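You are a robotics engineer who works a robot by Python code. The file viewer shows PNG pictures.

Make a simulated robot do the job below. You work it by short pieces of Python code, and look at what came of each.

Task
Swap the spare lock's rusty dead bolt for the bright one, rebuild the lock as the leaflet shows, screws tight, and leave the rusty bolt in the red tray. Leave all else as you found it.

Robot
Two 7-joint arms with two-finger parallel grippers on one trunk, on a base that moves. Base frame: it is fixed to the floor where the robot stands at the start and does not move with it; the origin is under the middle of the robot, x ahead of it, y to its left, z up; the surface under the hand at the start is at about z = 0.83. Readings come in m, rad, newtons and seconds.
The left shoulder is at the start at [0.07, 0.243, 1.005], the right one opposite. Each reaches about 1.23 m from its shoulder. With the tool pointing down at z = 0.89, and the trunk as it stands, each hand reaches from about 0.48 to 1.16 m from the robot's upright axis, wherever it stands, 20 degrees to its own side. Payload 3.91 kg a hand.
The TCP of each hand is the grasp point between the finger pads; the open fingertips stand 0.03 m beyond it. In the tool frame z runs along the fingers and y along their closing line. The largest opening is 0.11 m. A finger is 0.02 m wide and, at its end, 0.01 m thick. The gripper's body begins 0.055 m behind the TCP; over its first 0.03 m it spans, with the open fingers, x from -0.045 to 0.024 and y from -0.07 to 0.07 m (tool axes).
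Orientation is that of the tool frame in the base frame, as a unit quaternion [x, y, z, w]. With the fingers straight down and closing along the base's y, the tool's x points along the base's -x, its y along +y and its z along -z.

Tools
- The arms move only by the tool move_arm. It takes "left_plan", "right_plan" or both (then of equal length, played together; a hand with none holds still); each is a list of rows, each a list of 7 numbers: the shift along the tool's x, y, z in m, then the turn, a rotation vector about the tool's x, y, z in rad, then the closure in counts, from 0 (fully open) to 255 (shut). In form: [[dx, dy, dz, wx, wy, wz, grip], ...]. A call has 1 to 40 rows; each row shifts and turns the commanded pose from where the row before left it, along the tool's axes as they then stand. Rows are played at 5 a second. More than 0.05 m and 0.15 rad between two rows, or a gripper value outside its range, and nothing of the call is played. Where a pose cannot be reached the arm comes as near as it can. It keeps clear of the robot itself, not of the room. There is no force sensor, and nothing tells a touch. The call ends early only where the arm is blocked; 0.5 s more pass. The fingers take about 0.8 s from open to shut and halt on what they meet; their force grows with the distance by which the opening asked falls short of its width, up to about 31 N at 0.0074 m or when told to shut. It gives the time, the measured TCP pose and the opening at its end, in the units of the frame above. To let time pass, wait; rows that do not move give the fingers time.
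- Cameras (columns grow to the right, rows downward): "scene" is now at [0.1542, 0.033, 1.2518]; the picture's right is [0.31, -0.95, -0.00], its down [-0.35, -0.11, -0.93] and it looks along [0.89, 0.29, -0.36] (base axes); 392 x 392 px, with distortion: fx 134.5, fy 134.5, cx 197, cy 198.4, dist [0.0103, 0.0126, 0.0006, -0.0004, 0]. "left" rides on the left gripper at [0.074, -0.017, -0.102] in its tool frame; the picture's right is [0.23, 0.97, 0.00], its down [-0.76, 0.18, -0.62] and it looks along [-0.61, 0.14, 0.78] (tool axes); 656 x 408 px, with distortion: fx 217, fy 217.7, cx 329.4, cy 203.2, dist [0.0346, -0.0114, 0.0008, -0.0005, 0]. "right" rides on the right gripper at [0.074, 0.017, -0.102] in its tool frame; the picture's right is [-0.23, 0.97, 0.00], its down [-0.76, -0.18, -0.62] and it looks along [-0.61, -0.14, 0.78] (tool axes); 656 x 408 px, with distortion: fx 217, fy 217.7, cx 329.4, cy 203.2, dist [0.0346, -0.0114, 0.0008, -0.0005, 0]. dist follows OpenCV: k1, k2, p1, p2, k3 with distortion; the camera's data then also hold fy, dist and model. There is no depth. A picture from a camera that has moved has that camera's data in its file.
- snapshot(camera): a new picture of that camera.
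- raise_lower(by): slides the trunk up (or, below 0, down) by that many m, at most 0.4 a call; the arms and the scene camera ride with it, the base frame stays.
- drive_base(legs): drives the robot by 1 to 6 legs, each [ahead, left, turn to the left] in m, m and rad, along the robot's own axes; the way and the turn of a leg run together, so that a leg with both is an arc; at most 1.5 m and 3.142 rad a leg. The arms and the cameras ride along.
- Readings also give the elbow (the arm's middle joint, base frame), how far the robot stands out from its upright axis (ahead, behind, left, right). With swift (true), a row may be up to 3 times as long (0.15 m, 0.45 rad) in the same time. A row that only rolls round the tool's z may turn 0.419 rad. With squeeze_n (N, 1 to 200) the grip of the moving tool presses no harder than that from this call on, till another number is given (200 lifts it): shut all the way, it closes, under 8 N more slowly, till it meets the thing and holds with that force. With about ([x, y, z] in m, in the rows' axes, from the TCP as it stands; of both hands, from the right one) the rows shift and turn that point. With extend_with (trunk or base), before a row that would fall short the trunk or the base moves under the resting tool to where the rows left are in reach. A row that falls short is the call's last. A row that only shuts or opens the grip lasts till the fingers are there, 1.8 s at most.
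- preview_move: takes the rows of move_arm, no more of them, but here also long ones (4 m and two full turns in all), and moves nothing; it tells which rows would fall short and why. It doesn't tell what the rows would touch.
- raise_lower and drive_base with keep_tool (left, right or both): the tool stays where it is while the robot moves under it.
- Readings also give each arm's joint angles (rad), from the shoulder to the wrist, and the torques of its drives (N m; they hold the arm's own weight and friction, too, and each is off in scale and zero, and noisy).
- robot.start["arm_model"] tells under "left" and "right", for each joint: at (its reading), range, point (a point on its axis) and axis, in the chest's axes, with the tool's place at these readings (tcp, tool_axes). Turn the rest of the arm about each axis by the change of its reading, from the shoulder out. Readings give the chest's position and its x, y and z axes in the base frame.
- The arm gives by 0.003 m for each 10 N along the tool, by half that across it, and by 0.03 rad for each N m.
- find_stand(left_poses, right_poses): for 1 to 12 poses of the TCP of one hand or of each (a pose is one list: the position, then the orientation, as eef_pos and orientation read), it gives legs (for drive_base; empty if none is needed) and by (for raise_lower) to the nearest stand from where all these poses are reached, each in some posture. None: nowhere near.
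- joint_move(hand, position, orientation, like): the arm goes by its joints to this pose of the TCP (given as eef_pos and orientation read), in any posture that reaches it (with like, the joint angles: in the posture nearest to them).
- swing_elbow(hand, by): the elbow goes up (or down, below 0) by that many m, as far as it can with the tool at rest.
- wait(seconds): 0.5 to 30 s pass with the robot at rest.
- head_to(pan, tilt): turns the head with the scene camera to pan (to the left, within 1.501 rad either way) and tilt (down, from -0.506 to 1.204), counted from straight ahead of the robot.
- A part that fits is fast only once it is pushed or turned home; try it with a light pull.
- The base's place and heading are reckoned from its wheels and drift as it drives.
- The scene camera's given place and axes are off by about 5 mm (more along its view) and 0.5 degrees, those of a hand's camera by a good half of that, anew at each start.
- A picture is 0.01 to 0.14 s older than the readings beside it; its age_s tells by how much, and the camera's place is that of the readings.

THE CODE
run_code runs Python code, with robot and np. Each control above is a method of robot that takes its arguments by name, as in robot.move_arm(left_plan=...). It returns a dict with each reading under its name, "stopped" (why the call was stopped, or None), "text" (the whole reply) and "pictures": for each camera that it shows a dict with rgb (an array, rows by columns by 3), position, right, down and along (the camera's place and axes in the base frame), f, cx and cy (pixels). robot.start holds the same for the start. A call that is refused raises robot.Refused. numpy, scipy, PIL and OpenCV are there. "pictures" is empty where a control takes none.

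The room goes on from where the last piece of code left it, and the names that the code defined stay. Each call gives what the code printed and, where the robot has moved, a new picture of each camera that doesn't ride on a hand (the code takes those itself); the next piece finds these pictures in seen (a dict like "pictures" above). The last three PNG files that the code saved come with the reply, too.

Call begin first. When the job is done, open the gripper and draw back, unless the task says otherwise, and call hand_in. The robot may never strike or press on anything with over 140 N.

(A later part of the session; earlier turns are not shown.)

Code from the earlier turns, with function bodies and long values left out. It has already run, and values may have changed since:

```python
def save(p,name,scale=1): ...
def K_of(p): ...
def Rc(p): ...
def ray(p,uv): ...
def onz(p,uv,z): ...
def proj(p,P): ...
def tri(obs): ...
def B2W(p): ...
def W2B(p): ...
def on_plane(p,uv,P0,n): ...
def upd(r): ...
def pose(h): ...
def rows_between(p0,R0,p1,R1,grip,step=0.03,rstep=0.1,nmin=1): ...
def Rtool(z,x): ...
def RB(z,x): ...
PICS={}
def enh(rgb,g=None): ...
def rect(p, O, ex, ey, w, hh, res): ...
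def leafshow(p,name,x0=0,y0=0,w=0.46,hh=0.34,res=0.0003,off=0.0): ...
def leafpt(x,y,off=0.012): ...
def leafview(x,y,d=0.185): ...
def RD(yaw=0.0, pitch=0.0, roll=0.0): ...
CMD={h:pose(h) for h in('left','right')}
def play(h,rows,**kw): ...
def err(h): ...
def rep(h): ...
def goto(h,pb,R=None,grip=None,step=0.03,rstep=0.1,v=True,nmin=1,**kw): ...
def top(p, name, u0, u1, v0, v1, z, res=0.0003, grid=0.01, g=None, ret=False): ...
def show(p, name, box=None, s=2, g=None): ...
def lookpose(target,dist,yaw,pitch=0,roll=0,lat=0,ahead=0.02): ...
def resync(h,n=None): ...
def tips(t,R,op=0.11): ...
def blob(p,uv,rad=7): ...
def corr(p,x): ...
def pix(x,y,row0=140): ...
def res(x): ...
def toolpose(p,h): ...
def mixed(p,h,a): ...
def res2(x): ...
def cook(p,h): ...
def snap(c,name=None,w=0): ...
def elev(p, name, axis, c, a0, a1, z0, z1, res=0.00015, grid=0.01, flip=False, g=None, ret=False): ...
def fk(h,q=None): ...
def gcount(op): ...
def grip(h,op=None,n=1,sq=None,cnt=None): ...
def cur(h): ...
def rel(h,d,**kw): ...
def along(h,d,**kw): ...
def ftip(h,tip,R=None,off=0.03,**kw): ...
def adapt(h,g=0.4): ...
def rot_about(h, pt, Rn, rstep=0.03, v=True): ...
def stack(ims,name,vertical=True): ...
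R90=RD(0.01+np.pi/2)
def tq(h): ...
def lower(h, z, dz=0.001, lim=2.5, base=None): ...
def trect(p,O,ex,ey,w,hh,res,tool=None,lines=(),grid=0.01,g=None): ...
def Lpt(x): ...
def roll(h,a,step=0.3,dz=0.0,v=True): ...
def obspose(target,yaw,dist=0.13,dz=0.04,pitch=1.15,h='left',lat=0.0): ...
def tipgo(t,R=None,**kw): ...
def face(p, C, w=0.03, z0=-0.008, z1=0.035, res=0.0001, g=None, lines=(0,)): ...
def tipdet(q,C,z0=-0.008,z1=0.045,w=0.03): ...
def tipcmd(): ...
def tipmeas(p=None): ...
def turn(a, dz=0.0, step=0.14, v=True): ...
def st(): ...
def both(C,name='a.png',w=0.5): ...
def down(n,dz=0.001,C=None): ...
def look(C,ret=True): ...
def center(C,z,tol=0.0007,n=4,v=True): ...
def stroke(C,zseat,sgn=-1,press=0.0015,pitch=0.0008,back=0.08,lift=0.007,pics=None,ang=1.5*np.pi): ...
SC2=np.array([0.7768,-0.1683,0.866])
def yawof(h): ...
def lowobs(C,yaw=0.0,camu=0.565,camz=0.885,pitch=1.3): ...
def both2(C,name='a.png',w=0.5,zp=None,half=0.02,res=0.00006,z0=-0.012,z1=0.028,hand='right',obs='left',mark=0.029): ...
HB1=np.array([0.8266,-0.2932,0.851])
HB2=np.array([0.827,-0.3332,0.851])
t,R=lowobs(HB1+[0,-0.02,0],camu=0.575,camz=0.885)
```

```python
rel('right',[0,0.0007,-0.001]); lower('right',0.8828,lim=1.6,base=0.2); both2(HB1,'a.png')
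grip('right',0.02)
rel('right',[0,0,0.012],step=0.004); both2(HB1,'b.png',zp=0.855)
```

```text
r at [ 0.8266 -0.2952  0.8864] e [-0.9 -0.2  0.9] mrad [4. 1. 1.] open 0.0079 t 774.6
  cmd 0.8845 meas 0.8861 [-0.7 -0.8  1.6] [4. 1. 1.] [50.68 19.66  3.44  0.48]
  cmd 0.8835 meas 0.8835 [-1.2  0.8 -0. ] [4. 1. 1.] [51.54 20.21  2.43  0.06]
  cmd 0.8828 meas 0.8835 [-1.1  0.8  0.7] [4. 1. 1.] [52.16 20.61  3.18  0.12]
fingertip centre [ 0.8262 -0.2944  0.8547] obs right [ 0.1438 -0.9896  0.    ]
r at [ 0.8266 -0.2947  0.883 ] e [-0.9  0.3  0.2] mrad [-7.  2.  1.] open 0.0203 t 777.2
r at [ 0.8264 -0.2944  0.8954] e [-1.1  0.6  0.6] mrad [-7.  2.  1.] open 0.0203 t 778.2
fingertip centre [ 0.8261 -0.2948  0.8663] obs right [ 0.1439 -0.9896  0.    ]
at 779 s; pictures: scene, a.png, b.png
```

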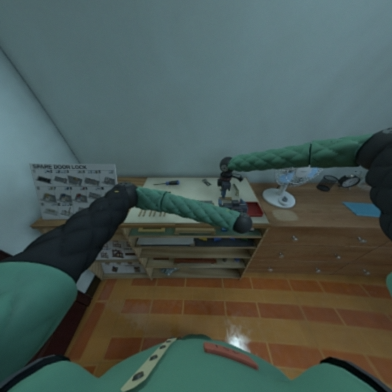

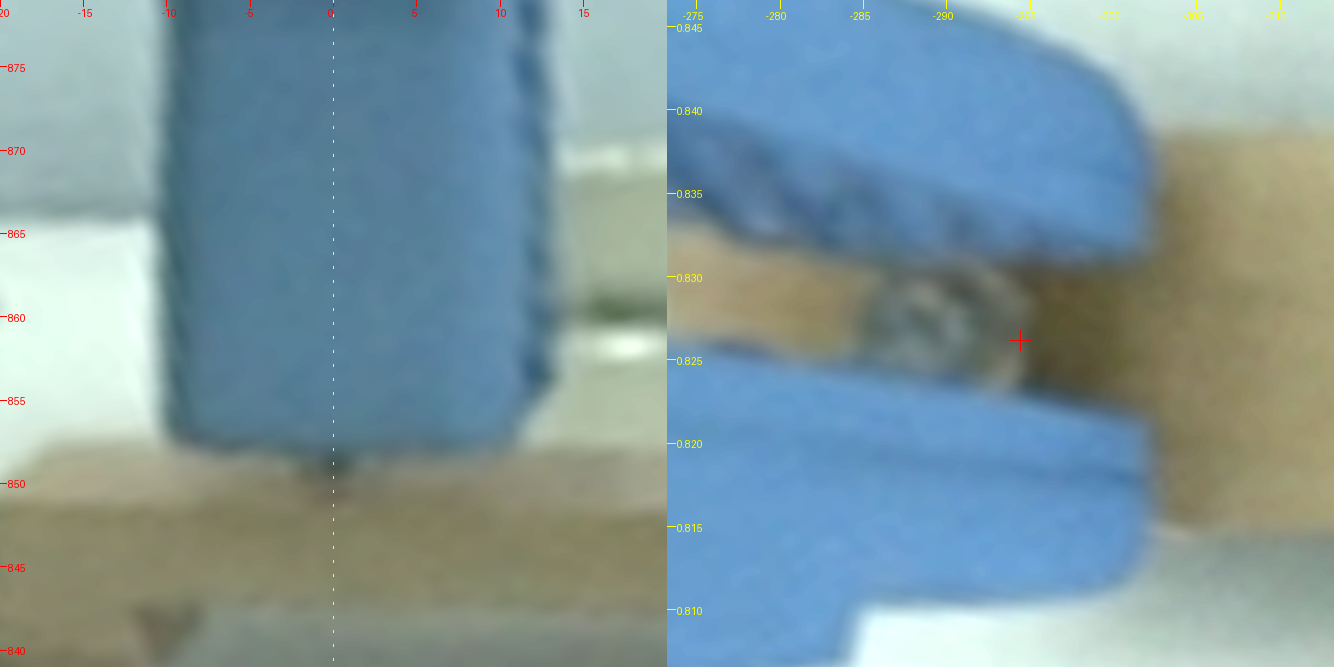

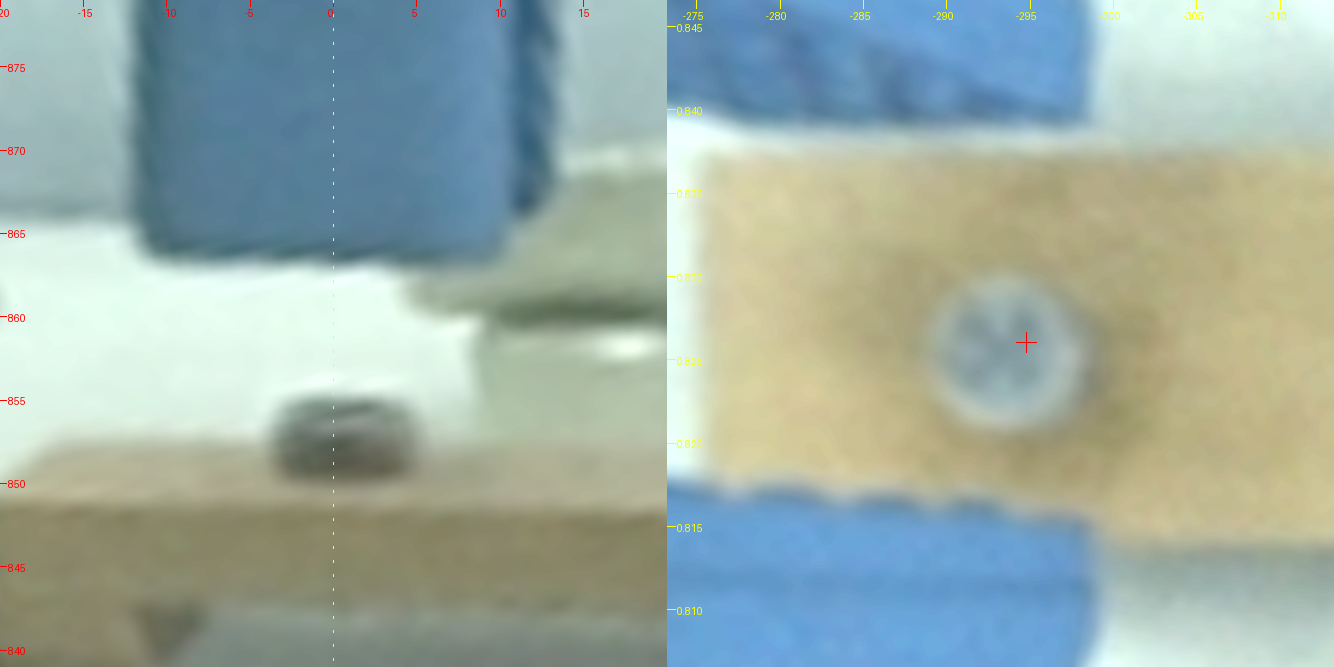

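```python
rel('right',[0,0,0.07],step=0.015)
t,R=lowobs(SC2,yaw=0.35,camu=0.565,camz=0.887); print(t,tips(t,R))
goto('left',t,R); adapt('left')
goto('right',[SC2[0],SC2[1],0.965],R90); adapt('right')
goto('right',[SC2[0],SC2[1],0.935],R90,step=0.01); adapt('right')
goto('right',[SC2[0],SC2[1],0.904],R90,step=0.006)
both2(SC2,zp=0.870)
```

```text
r at [ 0.8259 -0.2946  0.9658] e [-1.6  0.4  1. ] mrad [-7.  2.  1.] open 0.0203 t 780.3
[ 0.6771 -0.2043  0.93  ] [[ 0.7291 -0.2545  0.9316]
 [ 0.6845 -0.1324  0.9316]
 [ 0.7241 -0.2563  0.9124]
 [ 0.6795 -0.1342  0.9124]]
l at [ 0.6772 -0.2043  0.9286] e [ 0.  -0.  -1.4] mrad [-4.  5. -5.] open 0.1098 t 782.5
r at [ 0.7755 -0.1647  0.9633] e [-1.3  3.6 -1.7] mrad [-10.   3.   1.] open 0.0203 t 784.0
r at [ 0.7774 -0.1697  0.9344] e [ 0.6 -1.4 -0.6] mrad [ 4. -2.  1.] open 0.0203 t 784.8
r at [ 0.7741 -0.1677  0.9035] e [-2.7  0.6 -0.5] mrad [ 4. -5.  1.] open 0.0203 t 786.5
fingertip centre [ 0.7741 -0.1682  0.8752] obs right [ 0.4048 -0.9144  0.    ]
at 787 s; pictures: scene, a.png
```

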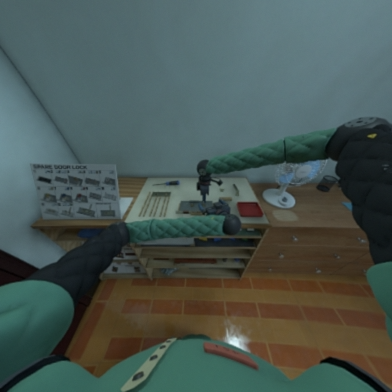

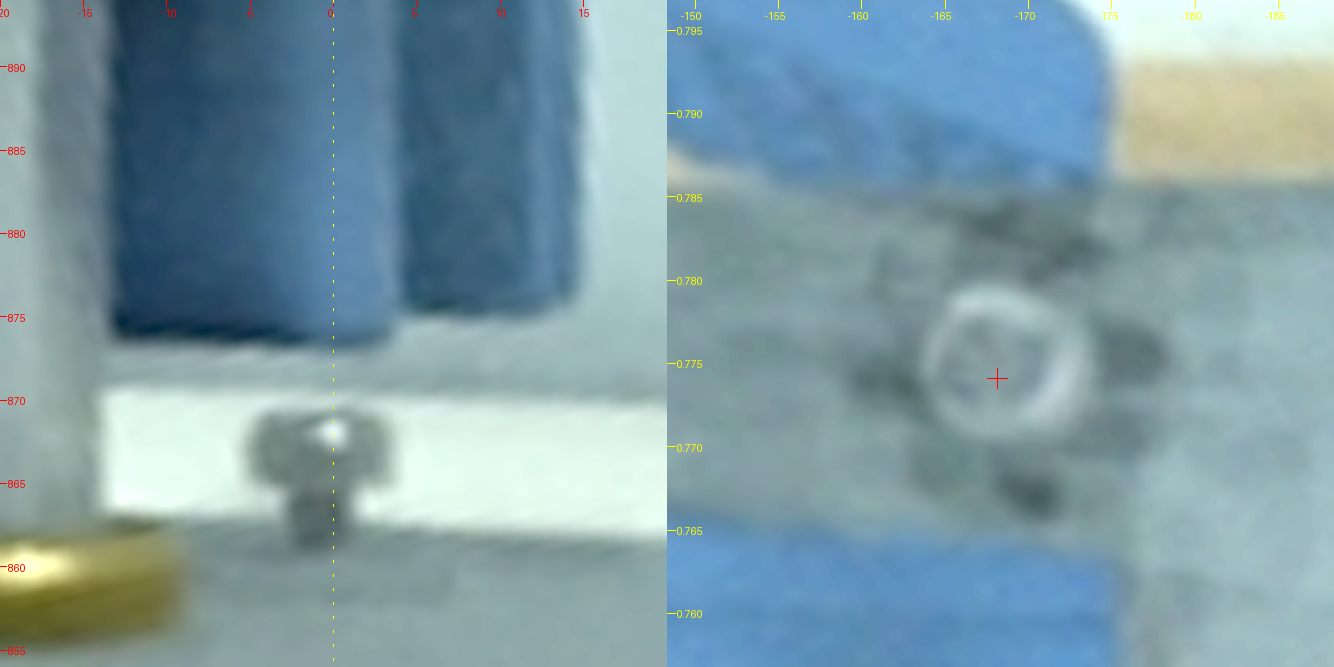

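```python
rel('right',[0.0009,0,-0.0095],step=0.003)
both2(SC2,zp=0.870)
```

```text
r at [ 0.7762 -0.1689  0.894 ] e [-1.5 -0.6 -0.5] mrad [-1. -6. -2.] open 0.0203 t 788.2
fingertip centre [ 0.7763 -0.1688  0.8652] obs right [ 0.4045 -0.9145  0.    ]
at 789 s; pictures: scene, a.png
```

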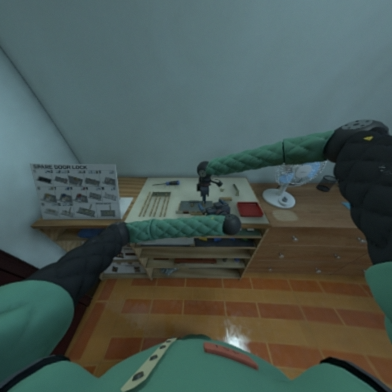

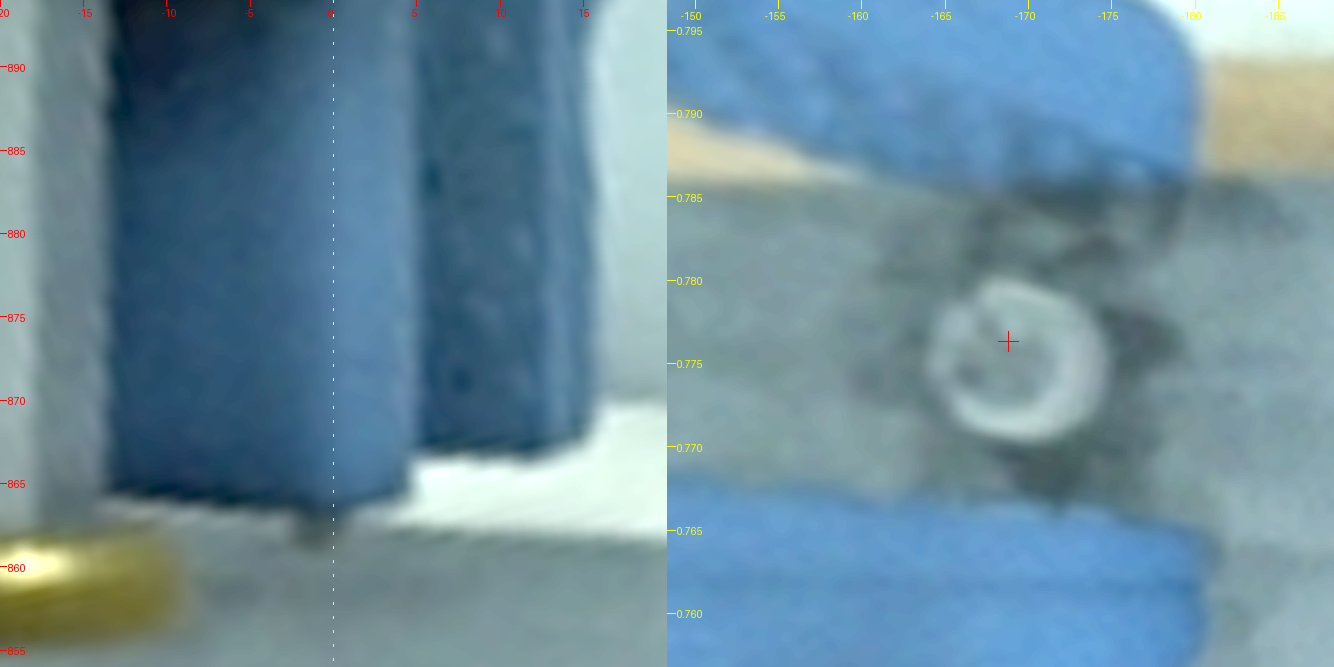

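```python
rel('right',[-0.0008,0,-0.0003])
grip('right',cnt=255,sq=15)
both2(SC2,'a.png',zp=0.870); SCREW2_SEAT=(PICS['oR'],PICS['oL'],cur('right'))
rel('right',[0,0,0.003],step=0.001)
rel('right',[0,0,0.006],step=0.002); both2(SC2,'c.png',zp=0.8615)
```

```text
r at [ 0.7758 -0.1697  0.8939] e [-1.1 -1.4 -0.3] mrad [-1. -6. -2.] open 0.0203 t 789.1
r at [ 0.7761 -0.1694  0.8938] e [-0.8 -1.1 -0.4] mrad [-0. -3. -2.] open 0.0079 t 790.1
fingertip centre [ 0.7769 -0.169   0.8654] obs right [ 0.4045 -0.9145  0.    ]
r at [ 0.7756 -0.1693  0.8973] e [-1.3 -1.   0.1] mrad [-0. -3. -2.] open 0.0079 t 792.1
r at [ 0.7777 -0.1692  0.9039] e [ 0.8 -0.9  0.7] mrad [-0. -3. -2.] open 0.0079 t 792.9
fingertip centre [ 0.7775 -0.169   0.8743] obs right [ 0.4045 -0.9145  0.    ]
at 793 s; pictures: scene, a.png, c.png
```

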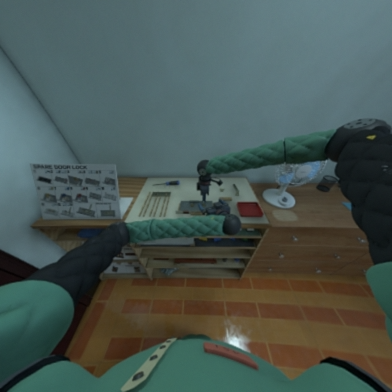

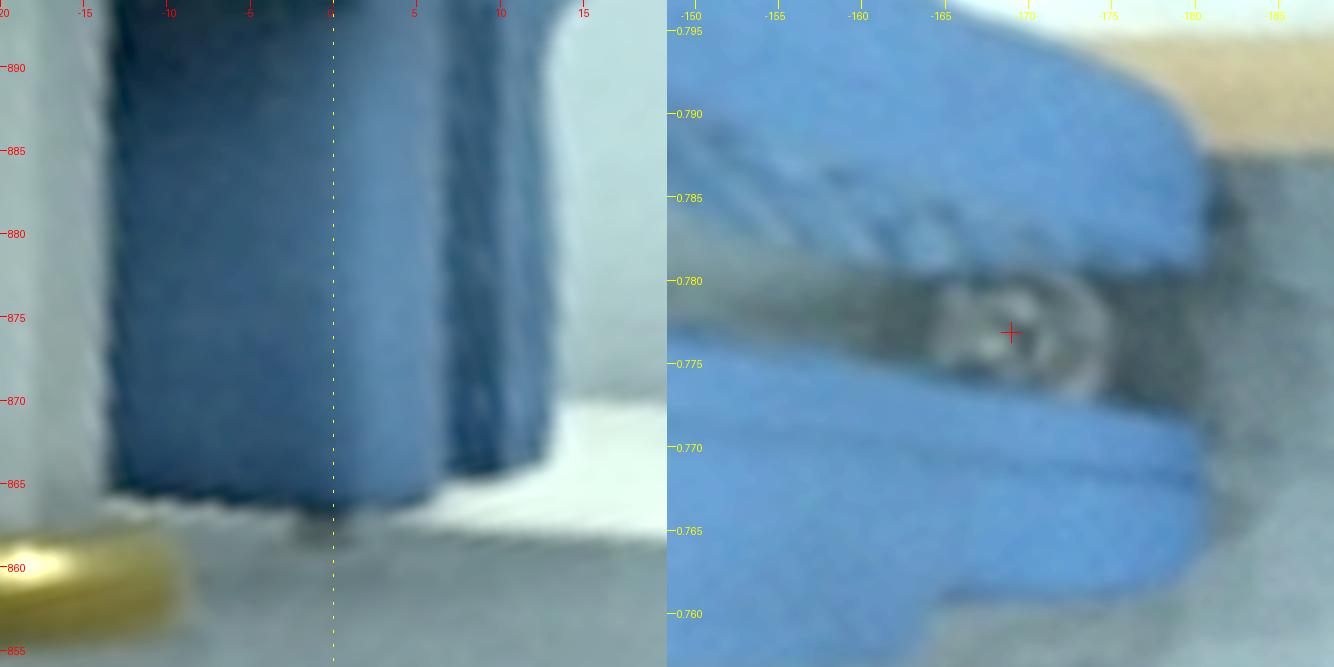

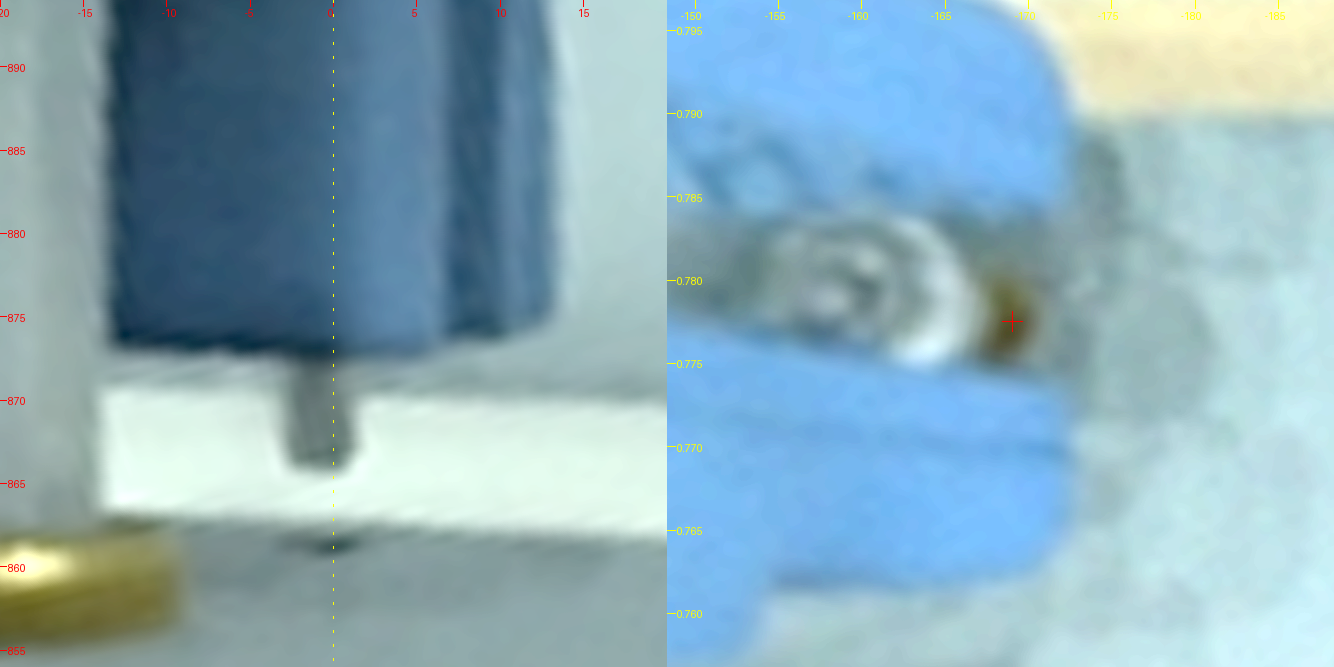

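```python
rel('right',[0,0,0.07],step=0.012)
goto('right',[HB2[0],HB2[1],0.965],R90); adapt('right')
t,R=lowobs(HB1+[0,-0.02,0],camu=0.575,camz=0.885); goto('left',t,R); adapt('left')
goto('right',[HB2[0],HB2[1],0.92],R90,step=0.01); adapt('right')
goto('right',[HB2[0]+0.0005,HB2[1]-0.001,0.8915],R90,step=0.006)
both2(HB2)
```

```text
r at [ 0.7767 -0.1683  0.9731] e [-0.2  0.  -0.1] mrad [-0. -3. -2.] open 0.0079 t 795.0
r at [ 0.8262 -0.3348  0.9667] e [-0.8 -1.6  1.7] mrad [-0. -0. -2.] open 0.0079 t 796.7
l at [ 0.6967 -0.3133  0.9279] e [ 2.2 -0.5 -0.1] mrad [ 2.  0. -1.] open 0.1098 t 797.9
r at [ 0.8264 -0.3352  0.9204] e [-0.6 -2.   0.4] mrad [-2. -1. -2.] open 0.0079 t 799.4
r at [ 0.8278 -0.3338  0.8927] e [0.3 0.4 1.2] mrad [-2. -1. -2.] open 0.0079 t 800.9
fingertip centre [ 0.8278 -0.3334  0.8634] obs right [-0.0181 -0.9998  0.    ]
at 801 s; pictures: scene, a.png
```

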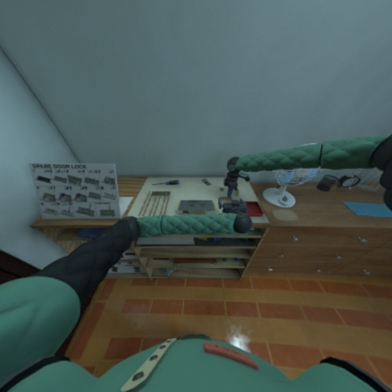

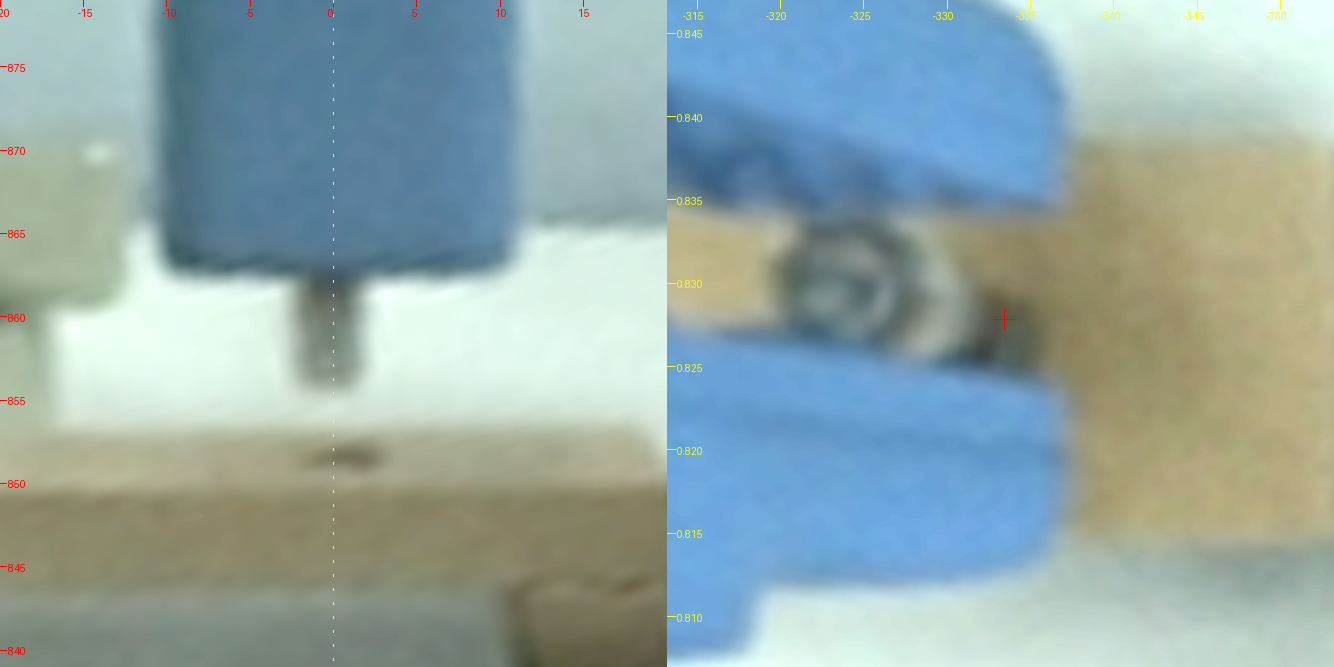

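```python
rel('right',[-0.0012,-0.0007,-0.0028],step=0.002); both2(HB2)
```

```text
r at [ 0.8267 -0.3341  0.8897] e [0.4 0.8 1. ] mrad [-2. -1. -2.] open 0.0079 t 802.0
fingertip centre [ 0.8264 -0.334   0.86  ] obs right [-0.0184 -0.9998  0.    ]
at 803 s; pictures: scene, a.png
```

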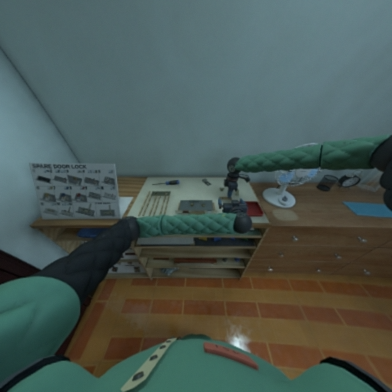

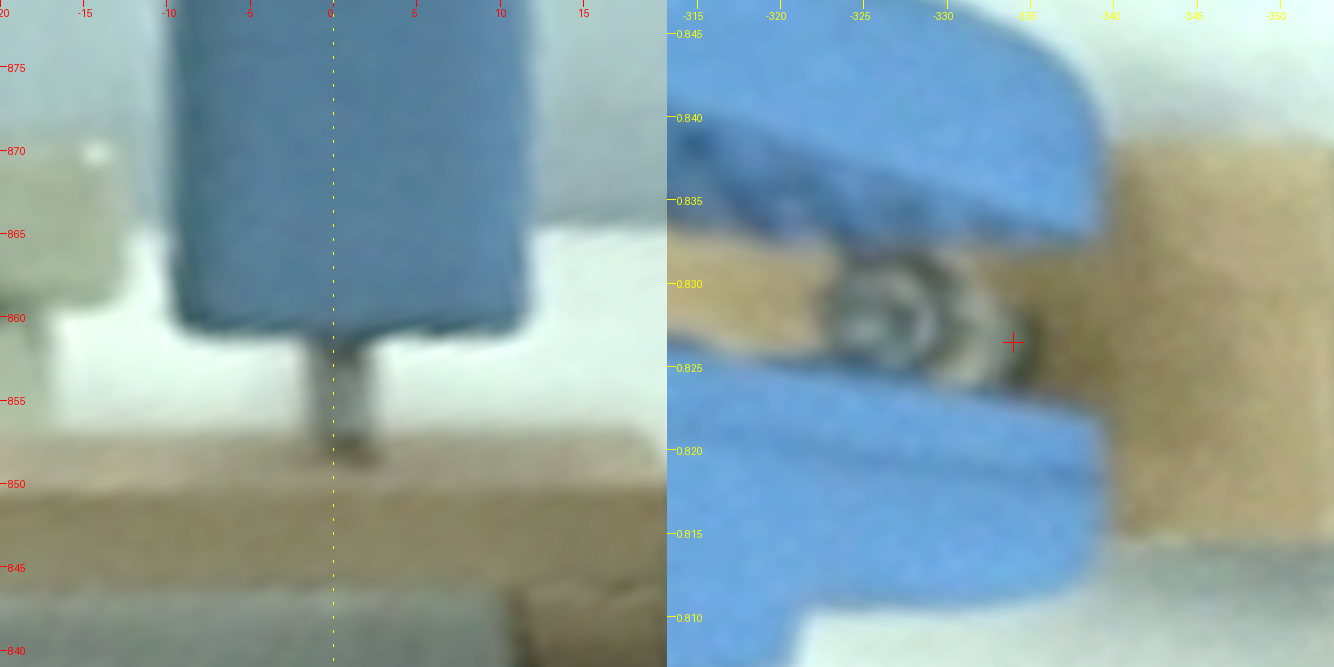

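```python
hit=lower('right',0.8828,dz=0.0012,lim=1.7,base=0.7); both2(HB2,'a.png')
if not hit:
    grip('right',0.02)
    rel('right',[0,0,0.012],step=0.004); both2(HB2,'b.png',zp=0.855)
```

```text
cmd 0.8875 meas 0.8879 [0.2 0.6 0.4] [-2. -1. -2.] [49.86 21.03  4.61  0.13]
  cmd 0.8863 meas 0.8858 [ 0.4  0.3 -0.5] [-2. -1. -2.] [48.08 20.03  3.52  0.15]
  cmd 0.8851 meas 0.8843 [-0.4  0.4 -0.8] [-2. -1. -2.] [51.01 21.94  2.6   0.14]
  cmd 0.8839 meas 0.8842 [1.1 0.4 0.3] [-2. -1. -2.] [51.36 20.55  3.12  0.14]
  cmd 0.8828 meas 0.8834 [ 1.6 -0.1  0.6] [-2. -1. -2.] [50.36 20.61  2.61  0.15]
fingertip centre [ 0.8268 -0.3342  0.8545] obs right [-0.0182 -0.9998  0.    ]
r at [ 0.828  -0.3349  0.8837] e [1.7 0.  0.9] mrad [-0. -0. -2.] open 0.0204 t 806.4
r at [ 0.8253 -0.3344  0.8953] e [-1.   0.5  0.5] mrad [-0. -0. -2.] open 0.0204 t 807.5
fingertip centre [ 0.8253 -0.3345  0.8658] obs right [-0.0183 -0.9998  0.    ]
at 808 s; pictures: scene, a.png, b.png
```

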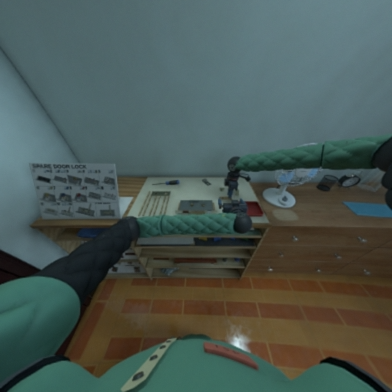

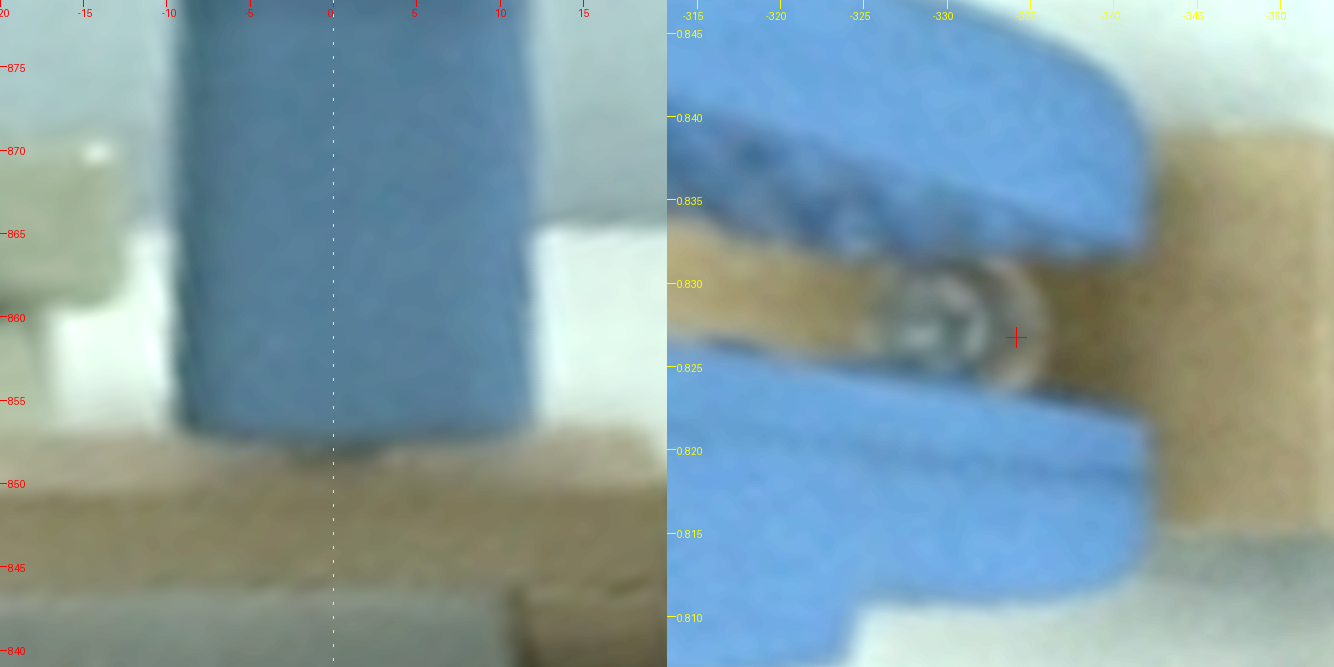

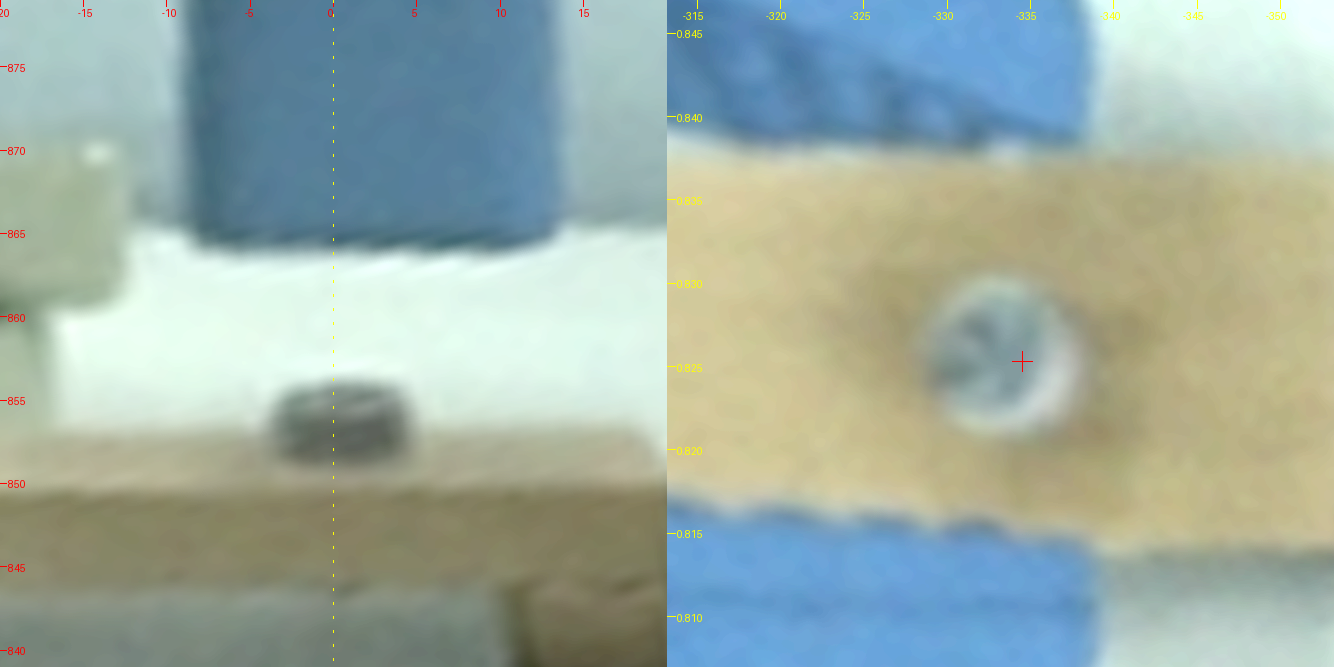

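```python
rel('right',[0,0,0.07],step=0.015)
CV=np.array([0.7425,-0.125,0.862])
t,R=lowobs(CV,camu=0.54,camz=0.895,pitch=1.25); print(t,tips(t,R)); goto('left',t,R); adapt('left'); OBSF=(t,R)
goto('right',[0.777,-0.123,0.965],R90,grip=gcount(0.022)); adapt('right')
p=snap('right','cover_on',0.5); top(p,'a.png',0.68,0.80,-0.24,-0.01,0.862,0.00016)
goto('right',[0.777,-0.123,0.93],R90,step=0.01); adapt('right')
goto('right',[0.777,-0.123,0.906],R90,step=0.006)
p=snap('right',None,0.5); im=top(p,None,0.75,0.80,-0.15,-0.09,0.870,0.0001,0.005,ret=True); im.save('b.png'); print(W2B(p['tool'][0]))
```

```text
r at [ 0.8257 -0.3348  0.9664] e [-0.6  0.1  1.6] mrad [-0. -0. -2.] open 0.0204 t 809.5
[ 0.6615 -0.1246  0.932 ] [[ 0.6931 -0.1896  0.932 ]
 [ 0.6931 -0.0596  0.932 ]
 [ 0.6868 -0.1896  0.9131]
 [ 0.6868 -0.0596  0.9131]]
l at [ 0.661 -0.123  0.929] e [-0.5  1.6 -3. ] mrad [ 2. -1. -1.] open 0.1098 t 811.4
r at [ 0.7752 -0.1206  0.9645] e [-1.8  2.4 -0.5] mrad [ 0.  3. -2.] open 0.0222 t 814.1
r at [ 0.7765 -0.1232  0.9298] e [-0.5 -0.2 -0.2] mrad [ 0.  3. -2.] open 0.0222 t 815.8
r at [ 0.7765 -0.1236  0.9064] e [-0.5 -0.6  0.4] mrad [ 1. -4.  1.] open 0.0222 t 817.1
[ 0.7764 -0.1237  0.9061]
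at 818 s; pictures: scene, a.png, b.png
```

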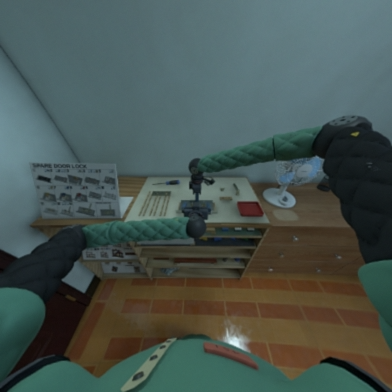

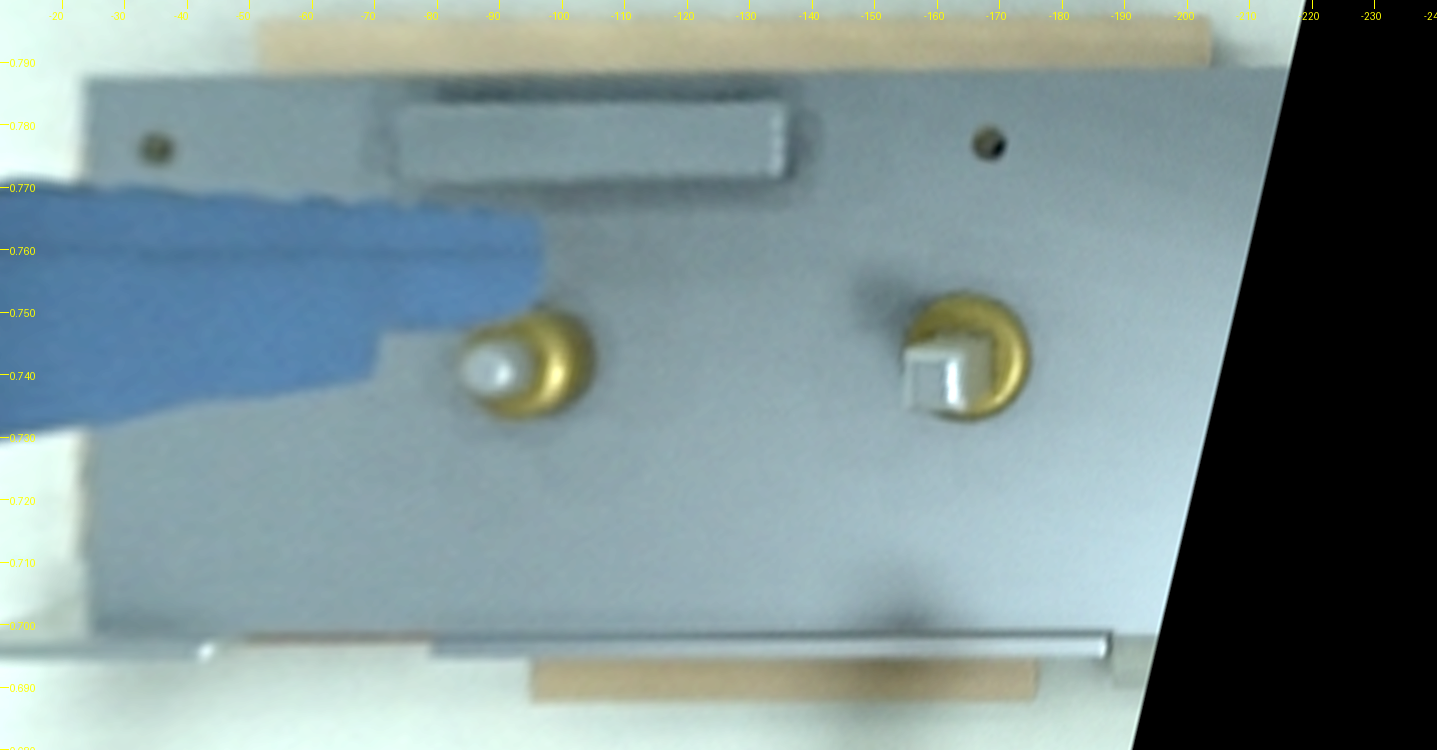

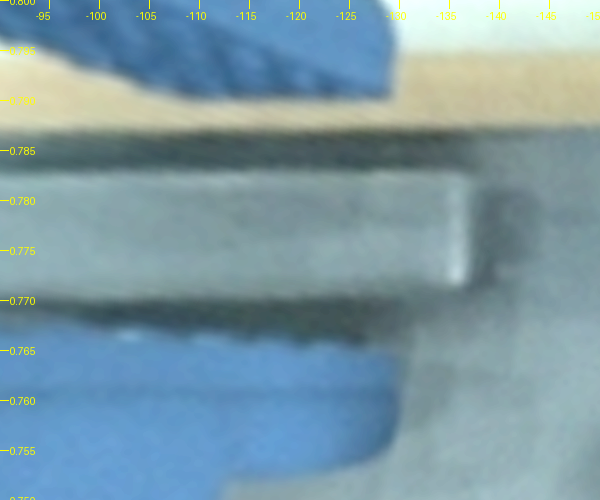

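```python
goto('right',[0.7773,-0.1228,0.8945],step=0.003)
lower('right',0.889,lim=1.3,base=0.2)
zc=W2B(pose('right')[0])[2]; goto('right',[0.7773,-0.1228,zc+0.0002])
q=snap('left','cover_onL',0.5); ims=[elev(q,None,'u',0.742,-0.27,0.02,0.84,0.905,0.0002,ret=True)]
grip('right',cnt=255,sq=200)
COVER_SEAT=(cur('right'),CMD['right'][1]); snap('right','cov1',0.5)
for dz in(0.003,0.004):
    rel('right',[0,0,dz],step=0.001); print(tq('right'))
    q=snap('left',None,0.5); ims.append(elev(q,None,'u',0.742,-0.27,0.02,0.84,0.905,0.0002,ret=True))
stack(ims,'a.png'); p=snap('right','cov2'); top(p,'b.png',0.68,0.80,-0.24,-0.05,0.869,0.00016)
```

```text
r at [ 0.7787 -0.1244  0.8952] e [ 1.4 -1.6  0.7] mrad [ 1. -4.  1.] open 0.0222 t 818.6
  cmd 0.8935 meas 0.8934 [ 1.3 -1.8 -0.1] [ 1. -4.  1.] [52.55 20.86  3.73  0.19]
  cmd 0.8925 meas 0.8920 [ 0.9 -1.  -0.5] [ 1. -4.  1.] [53.41 21.82  3.73  0.38]
  cmd 0.8915 meas 0.8910 [ 0.4 -2.  -0.5] [ 1. -4.  1.] [53.19 21.17  2.83 -0.05]
  cmd 0.8905 meas 0.8910 [ 0.4 -2.   0.5] [ 1. -4.  1.] [50.73 21.18  2.59  0.54]
  cmd 0.8895 meas 0.8910 [ 0.4 -2.   1.5] [ 1. -4.  1.] [49.12 21.37  3.42  0.73]
  cmd 0.8890 meas 0.8909 [ 0.5 -1.9  1.9] [-0. -3.  1.] [48.45 19.57  3.91  0.58]
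r at [ 0.7778 -0.1247  0.8909] e [ 0.5 -1.9 -0.2] mrad [-0. -3.  1.] open 0.0223 t 821.9
r at [ 0.7774 -0.1243  0.8915] e [ 0.1 -1.5  0.4] mrad [-2. -1.  4.] open 0.0115 t 823.9
r at [ 0.7765 -0.1236  0.8928] e [-0.8 -0.8 -1.3] mrad [-5. -4.  1.] open 0.0115 t 825.3
[55.15  3.37 24.56  2.24  0.11  0.59  0.27]
r at [ 0.7779 -0.1238  0.897 ] e [ 0.6 -1.  -1.1] mrad [-2. -4.  1.] open 0.0115 t 827.0
[54.14  2.75 24.41  3.57  0.35  0.37  0.1 ]
at 828 s; pictures: scene, a.png, b.png
```

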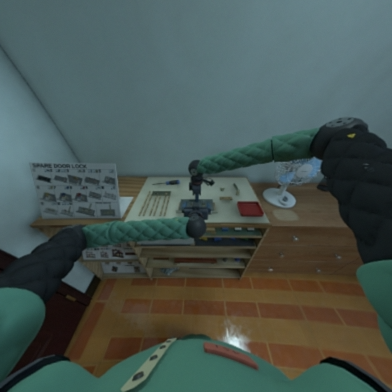

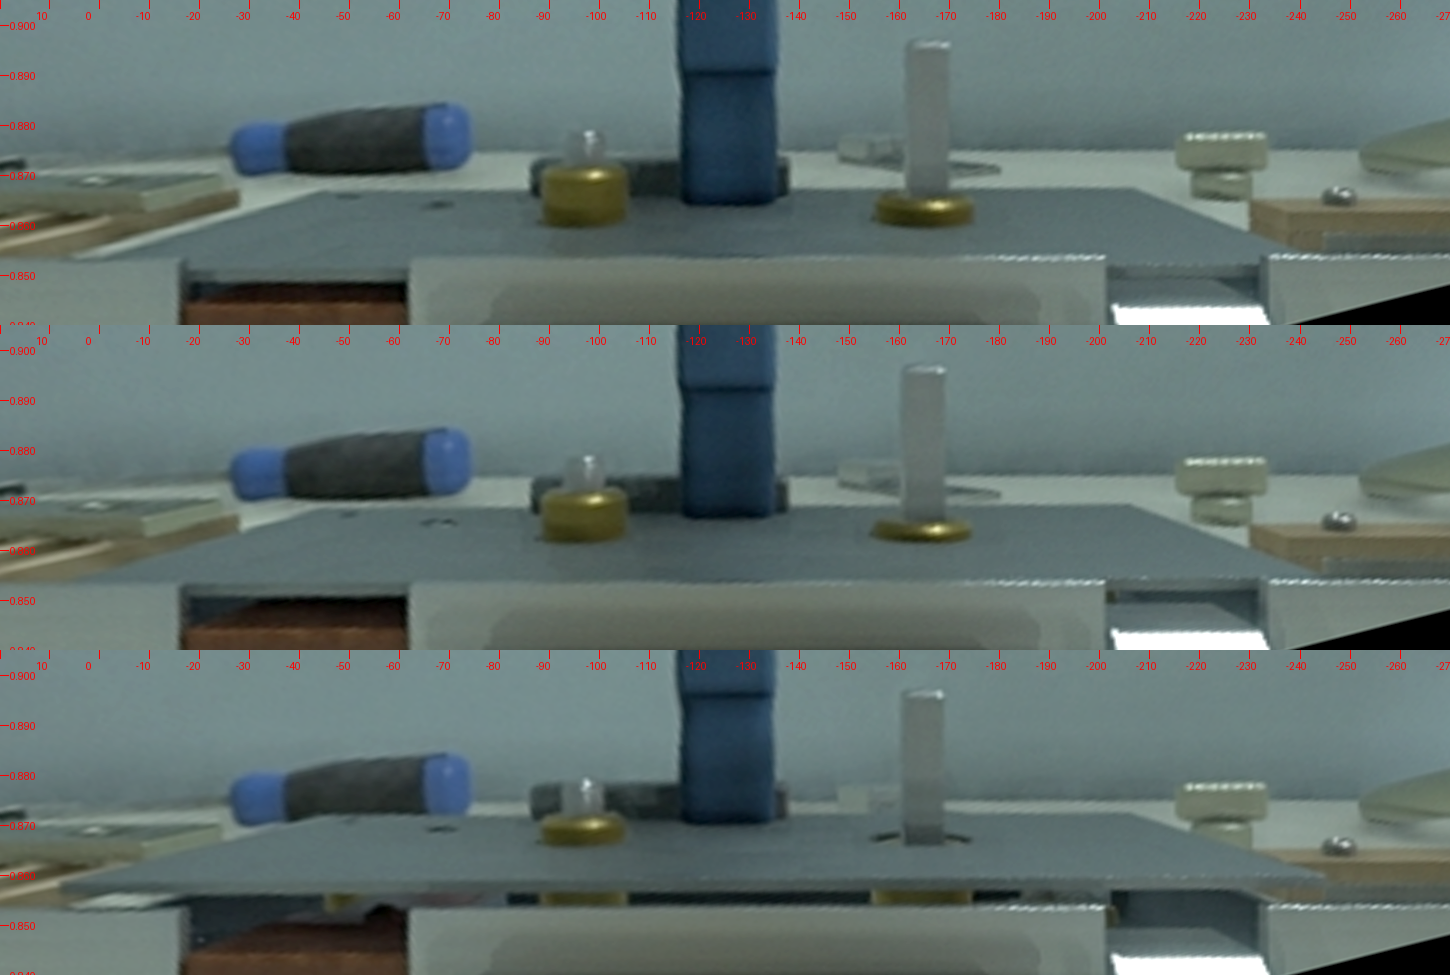

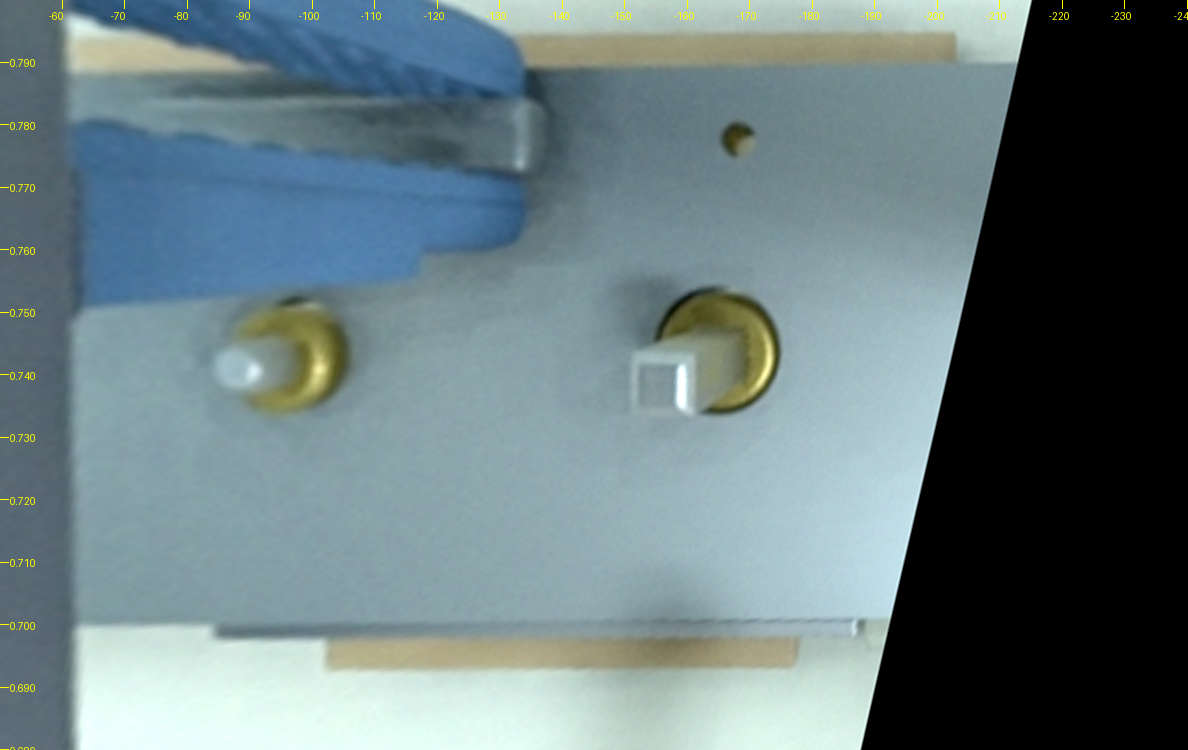

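```python
ims=[]
for dz in(0.008,0.018,0.02):
    rel('right',[0,0,dz],step=0.002)
    q=snap('left',None,0.5); ims.append(elev(q,None,'u',0.742,-0.27,0.02,0.84,0.925,0.0002,ret=True))
stack(ims,'a.png'); snap('right','cov3'); PICS['cov3L']=q
```

```text
r at [ 0.7775 -0.1243  0.906 ] e [ 0.2 -1.5 -0.1] mrad [-2. -4.  1.] open 0.0115 t 829.1
r at [ 0.7784 -0.1241  0.9242] e [ 1.1 -1.3  0.1] mrad [-2. -4.  1.] open 0.0115 t 831.7
r at [ 0.7774 -0.1218  0.944 ] e [ 0.1  1.  -0.1] mrad [-2. -4.  1.] open 0.0115 t 834.7
at 835 s; pictures: scene, a.png
```

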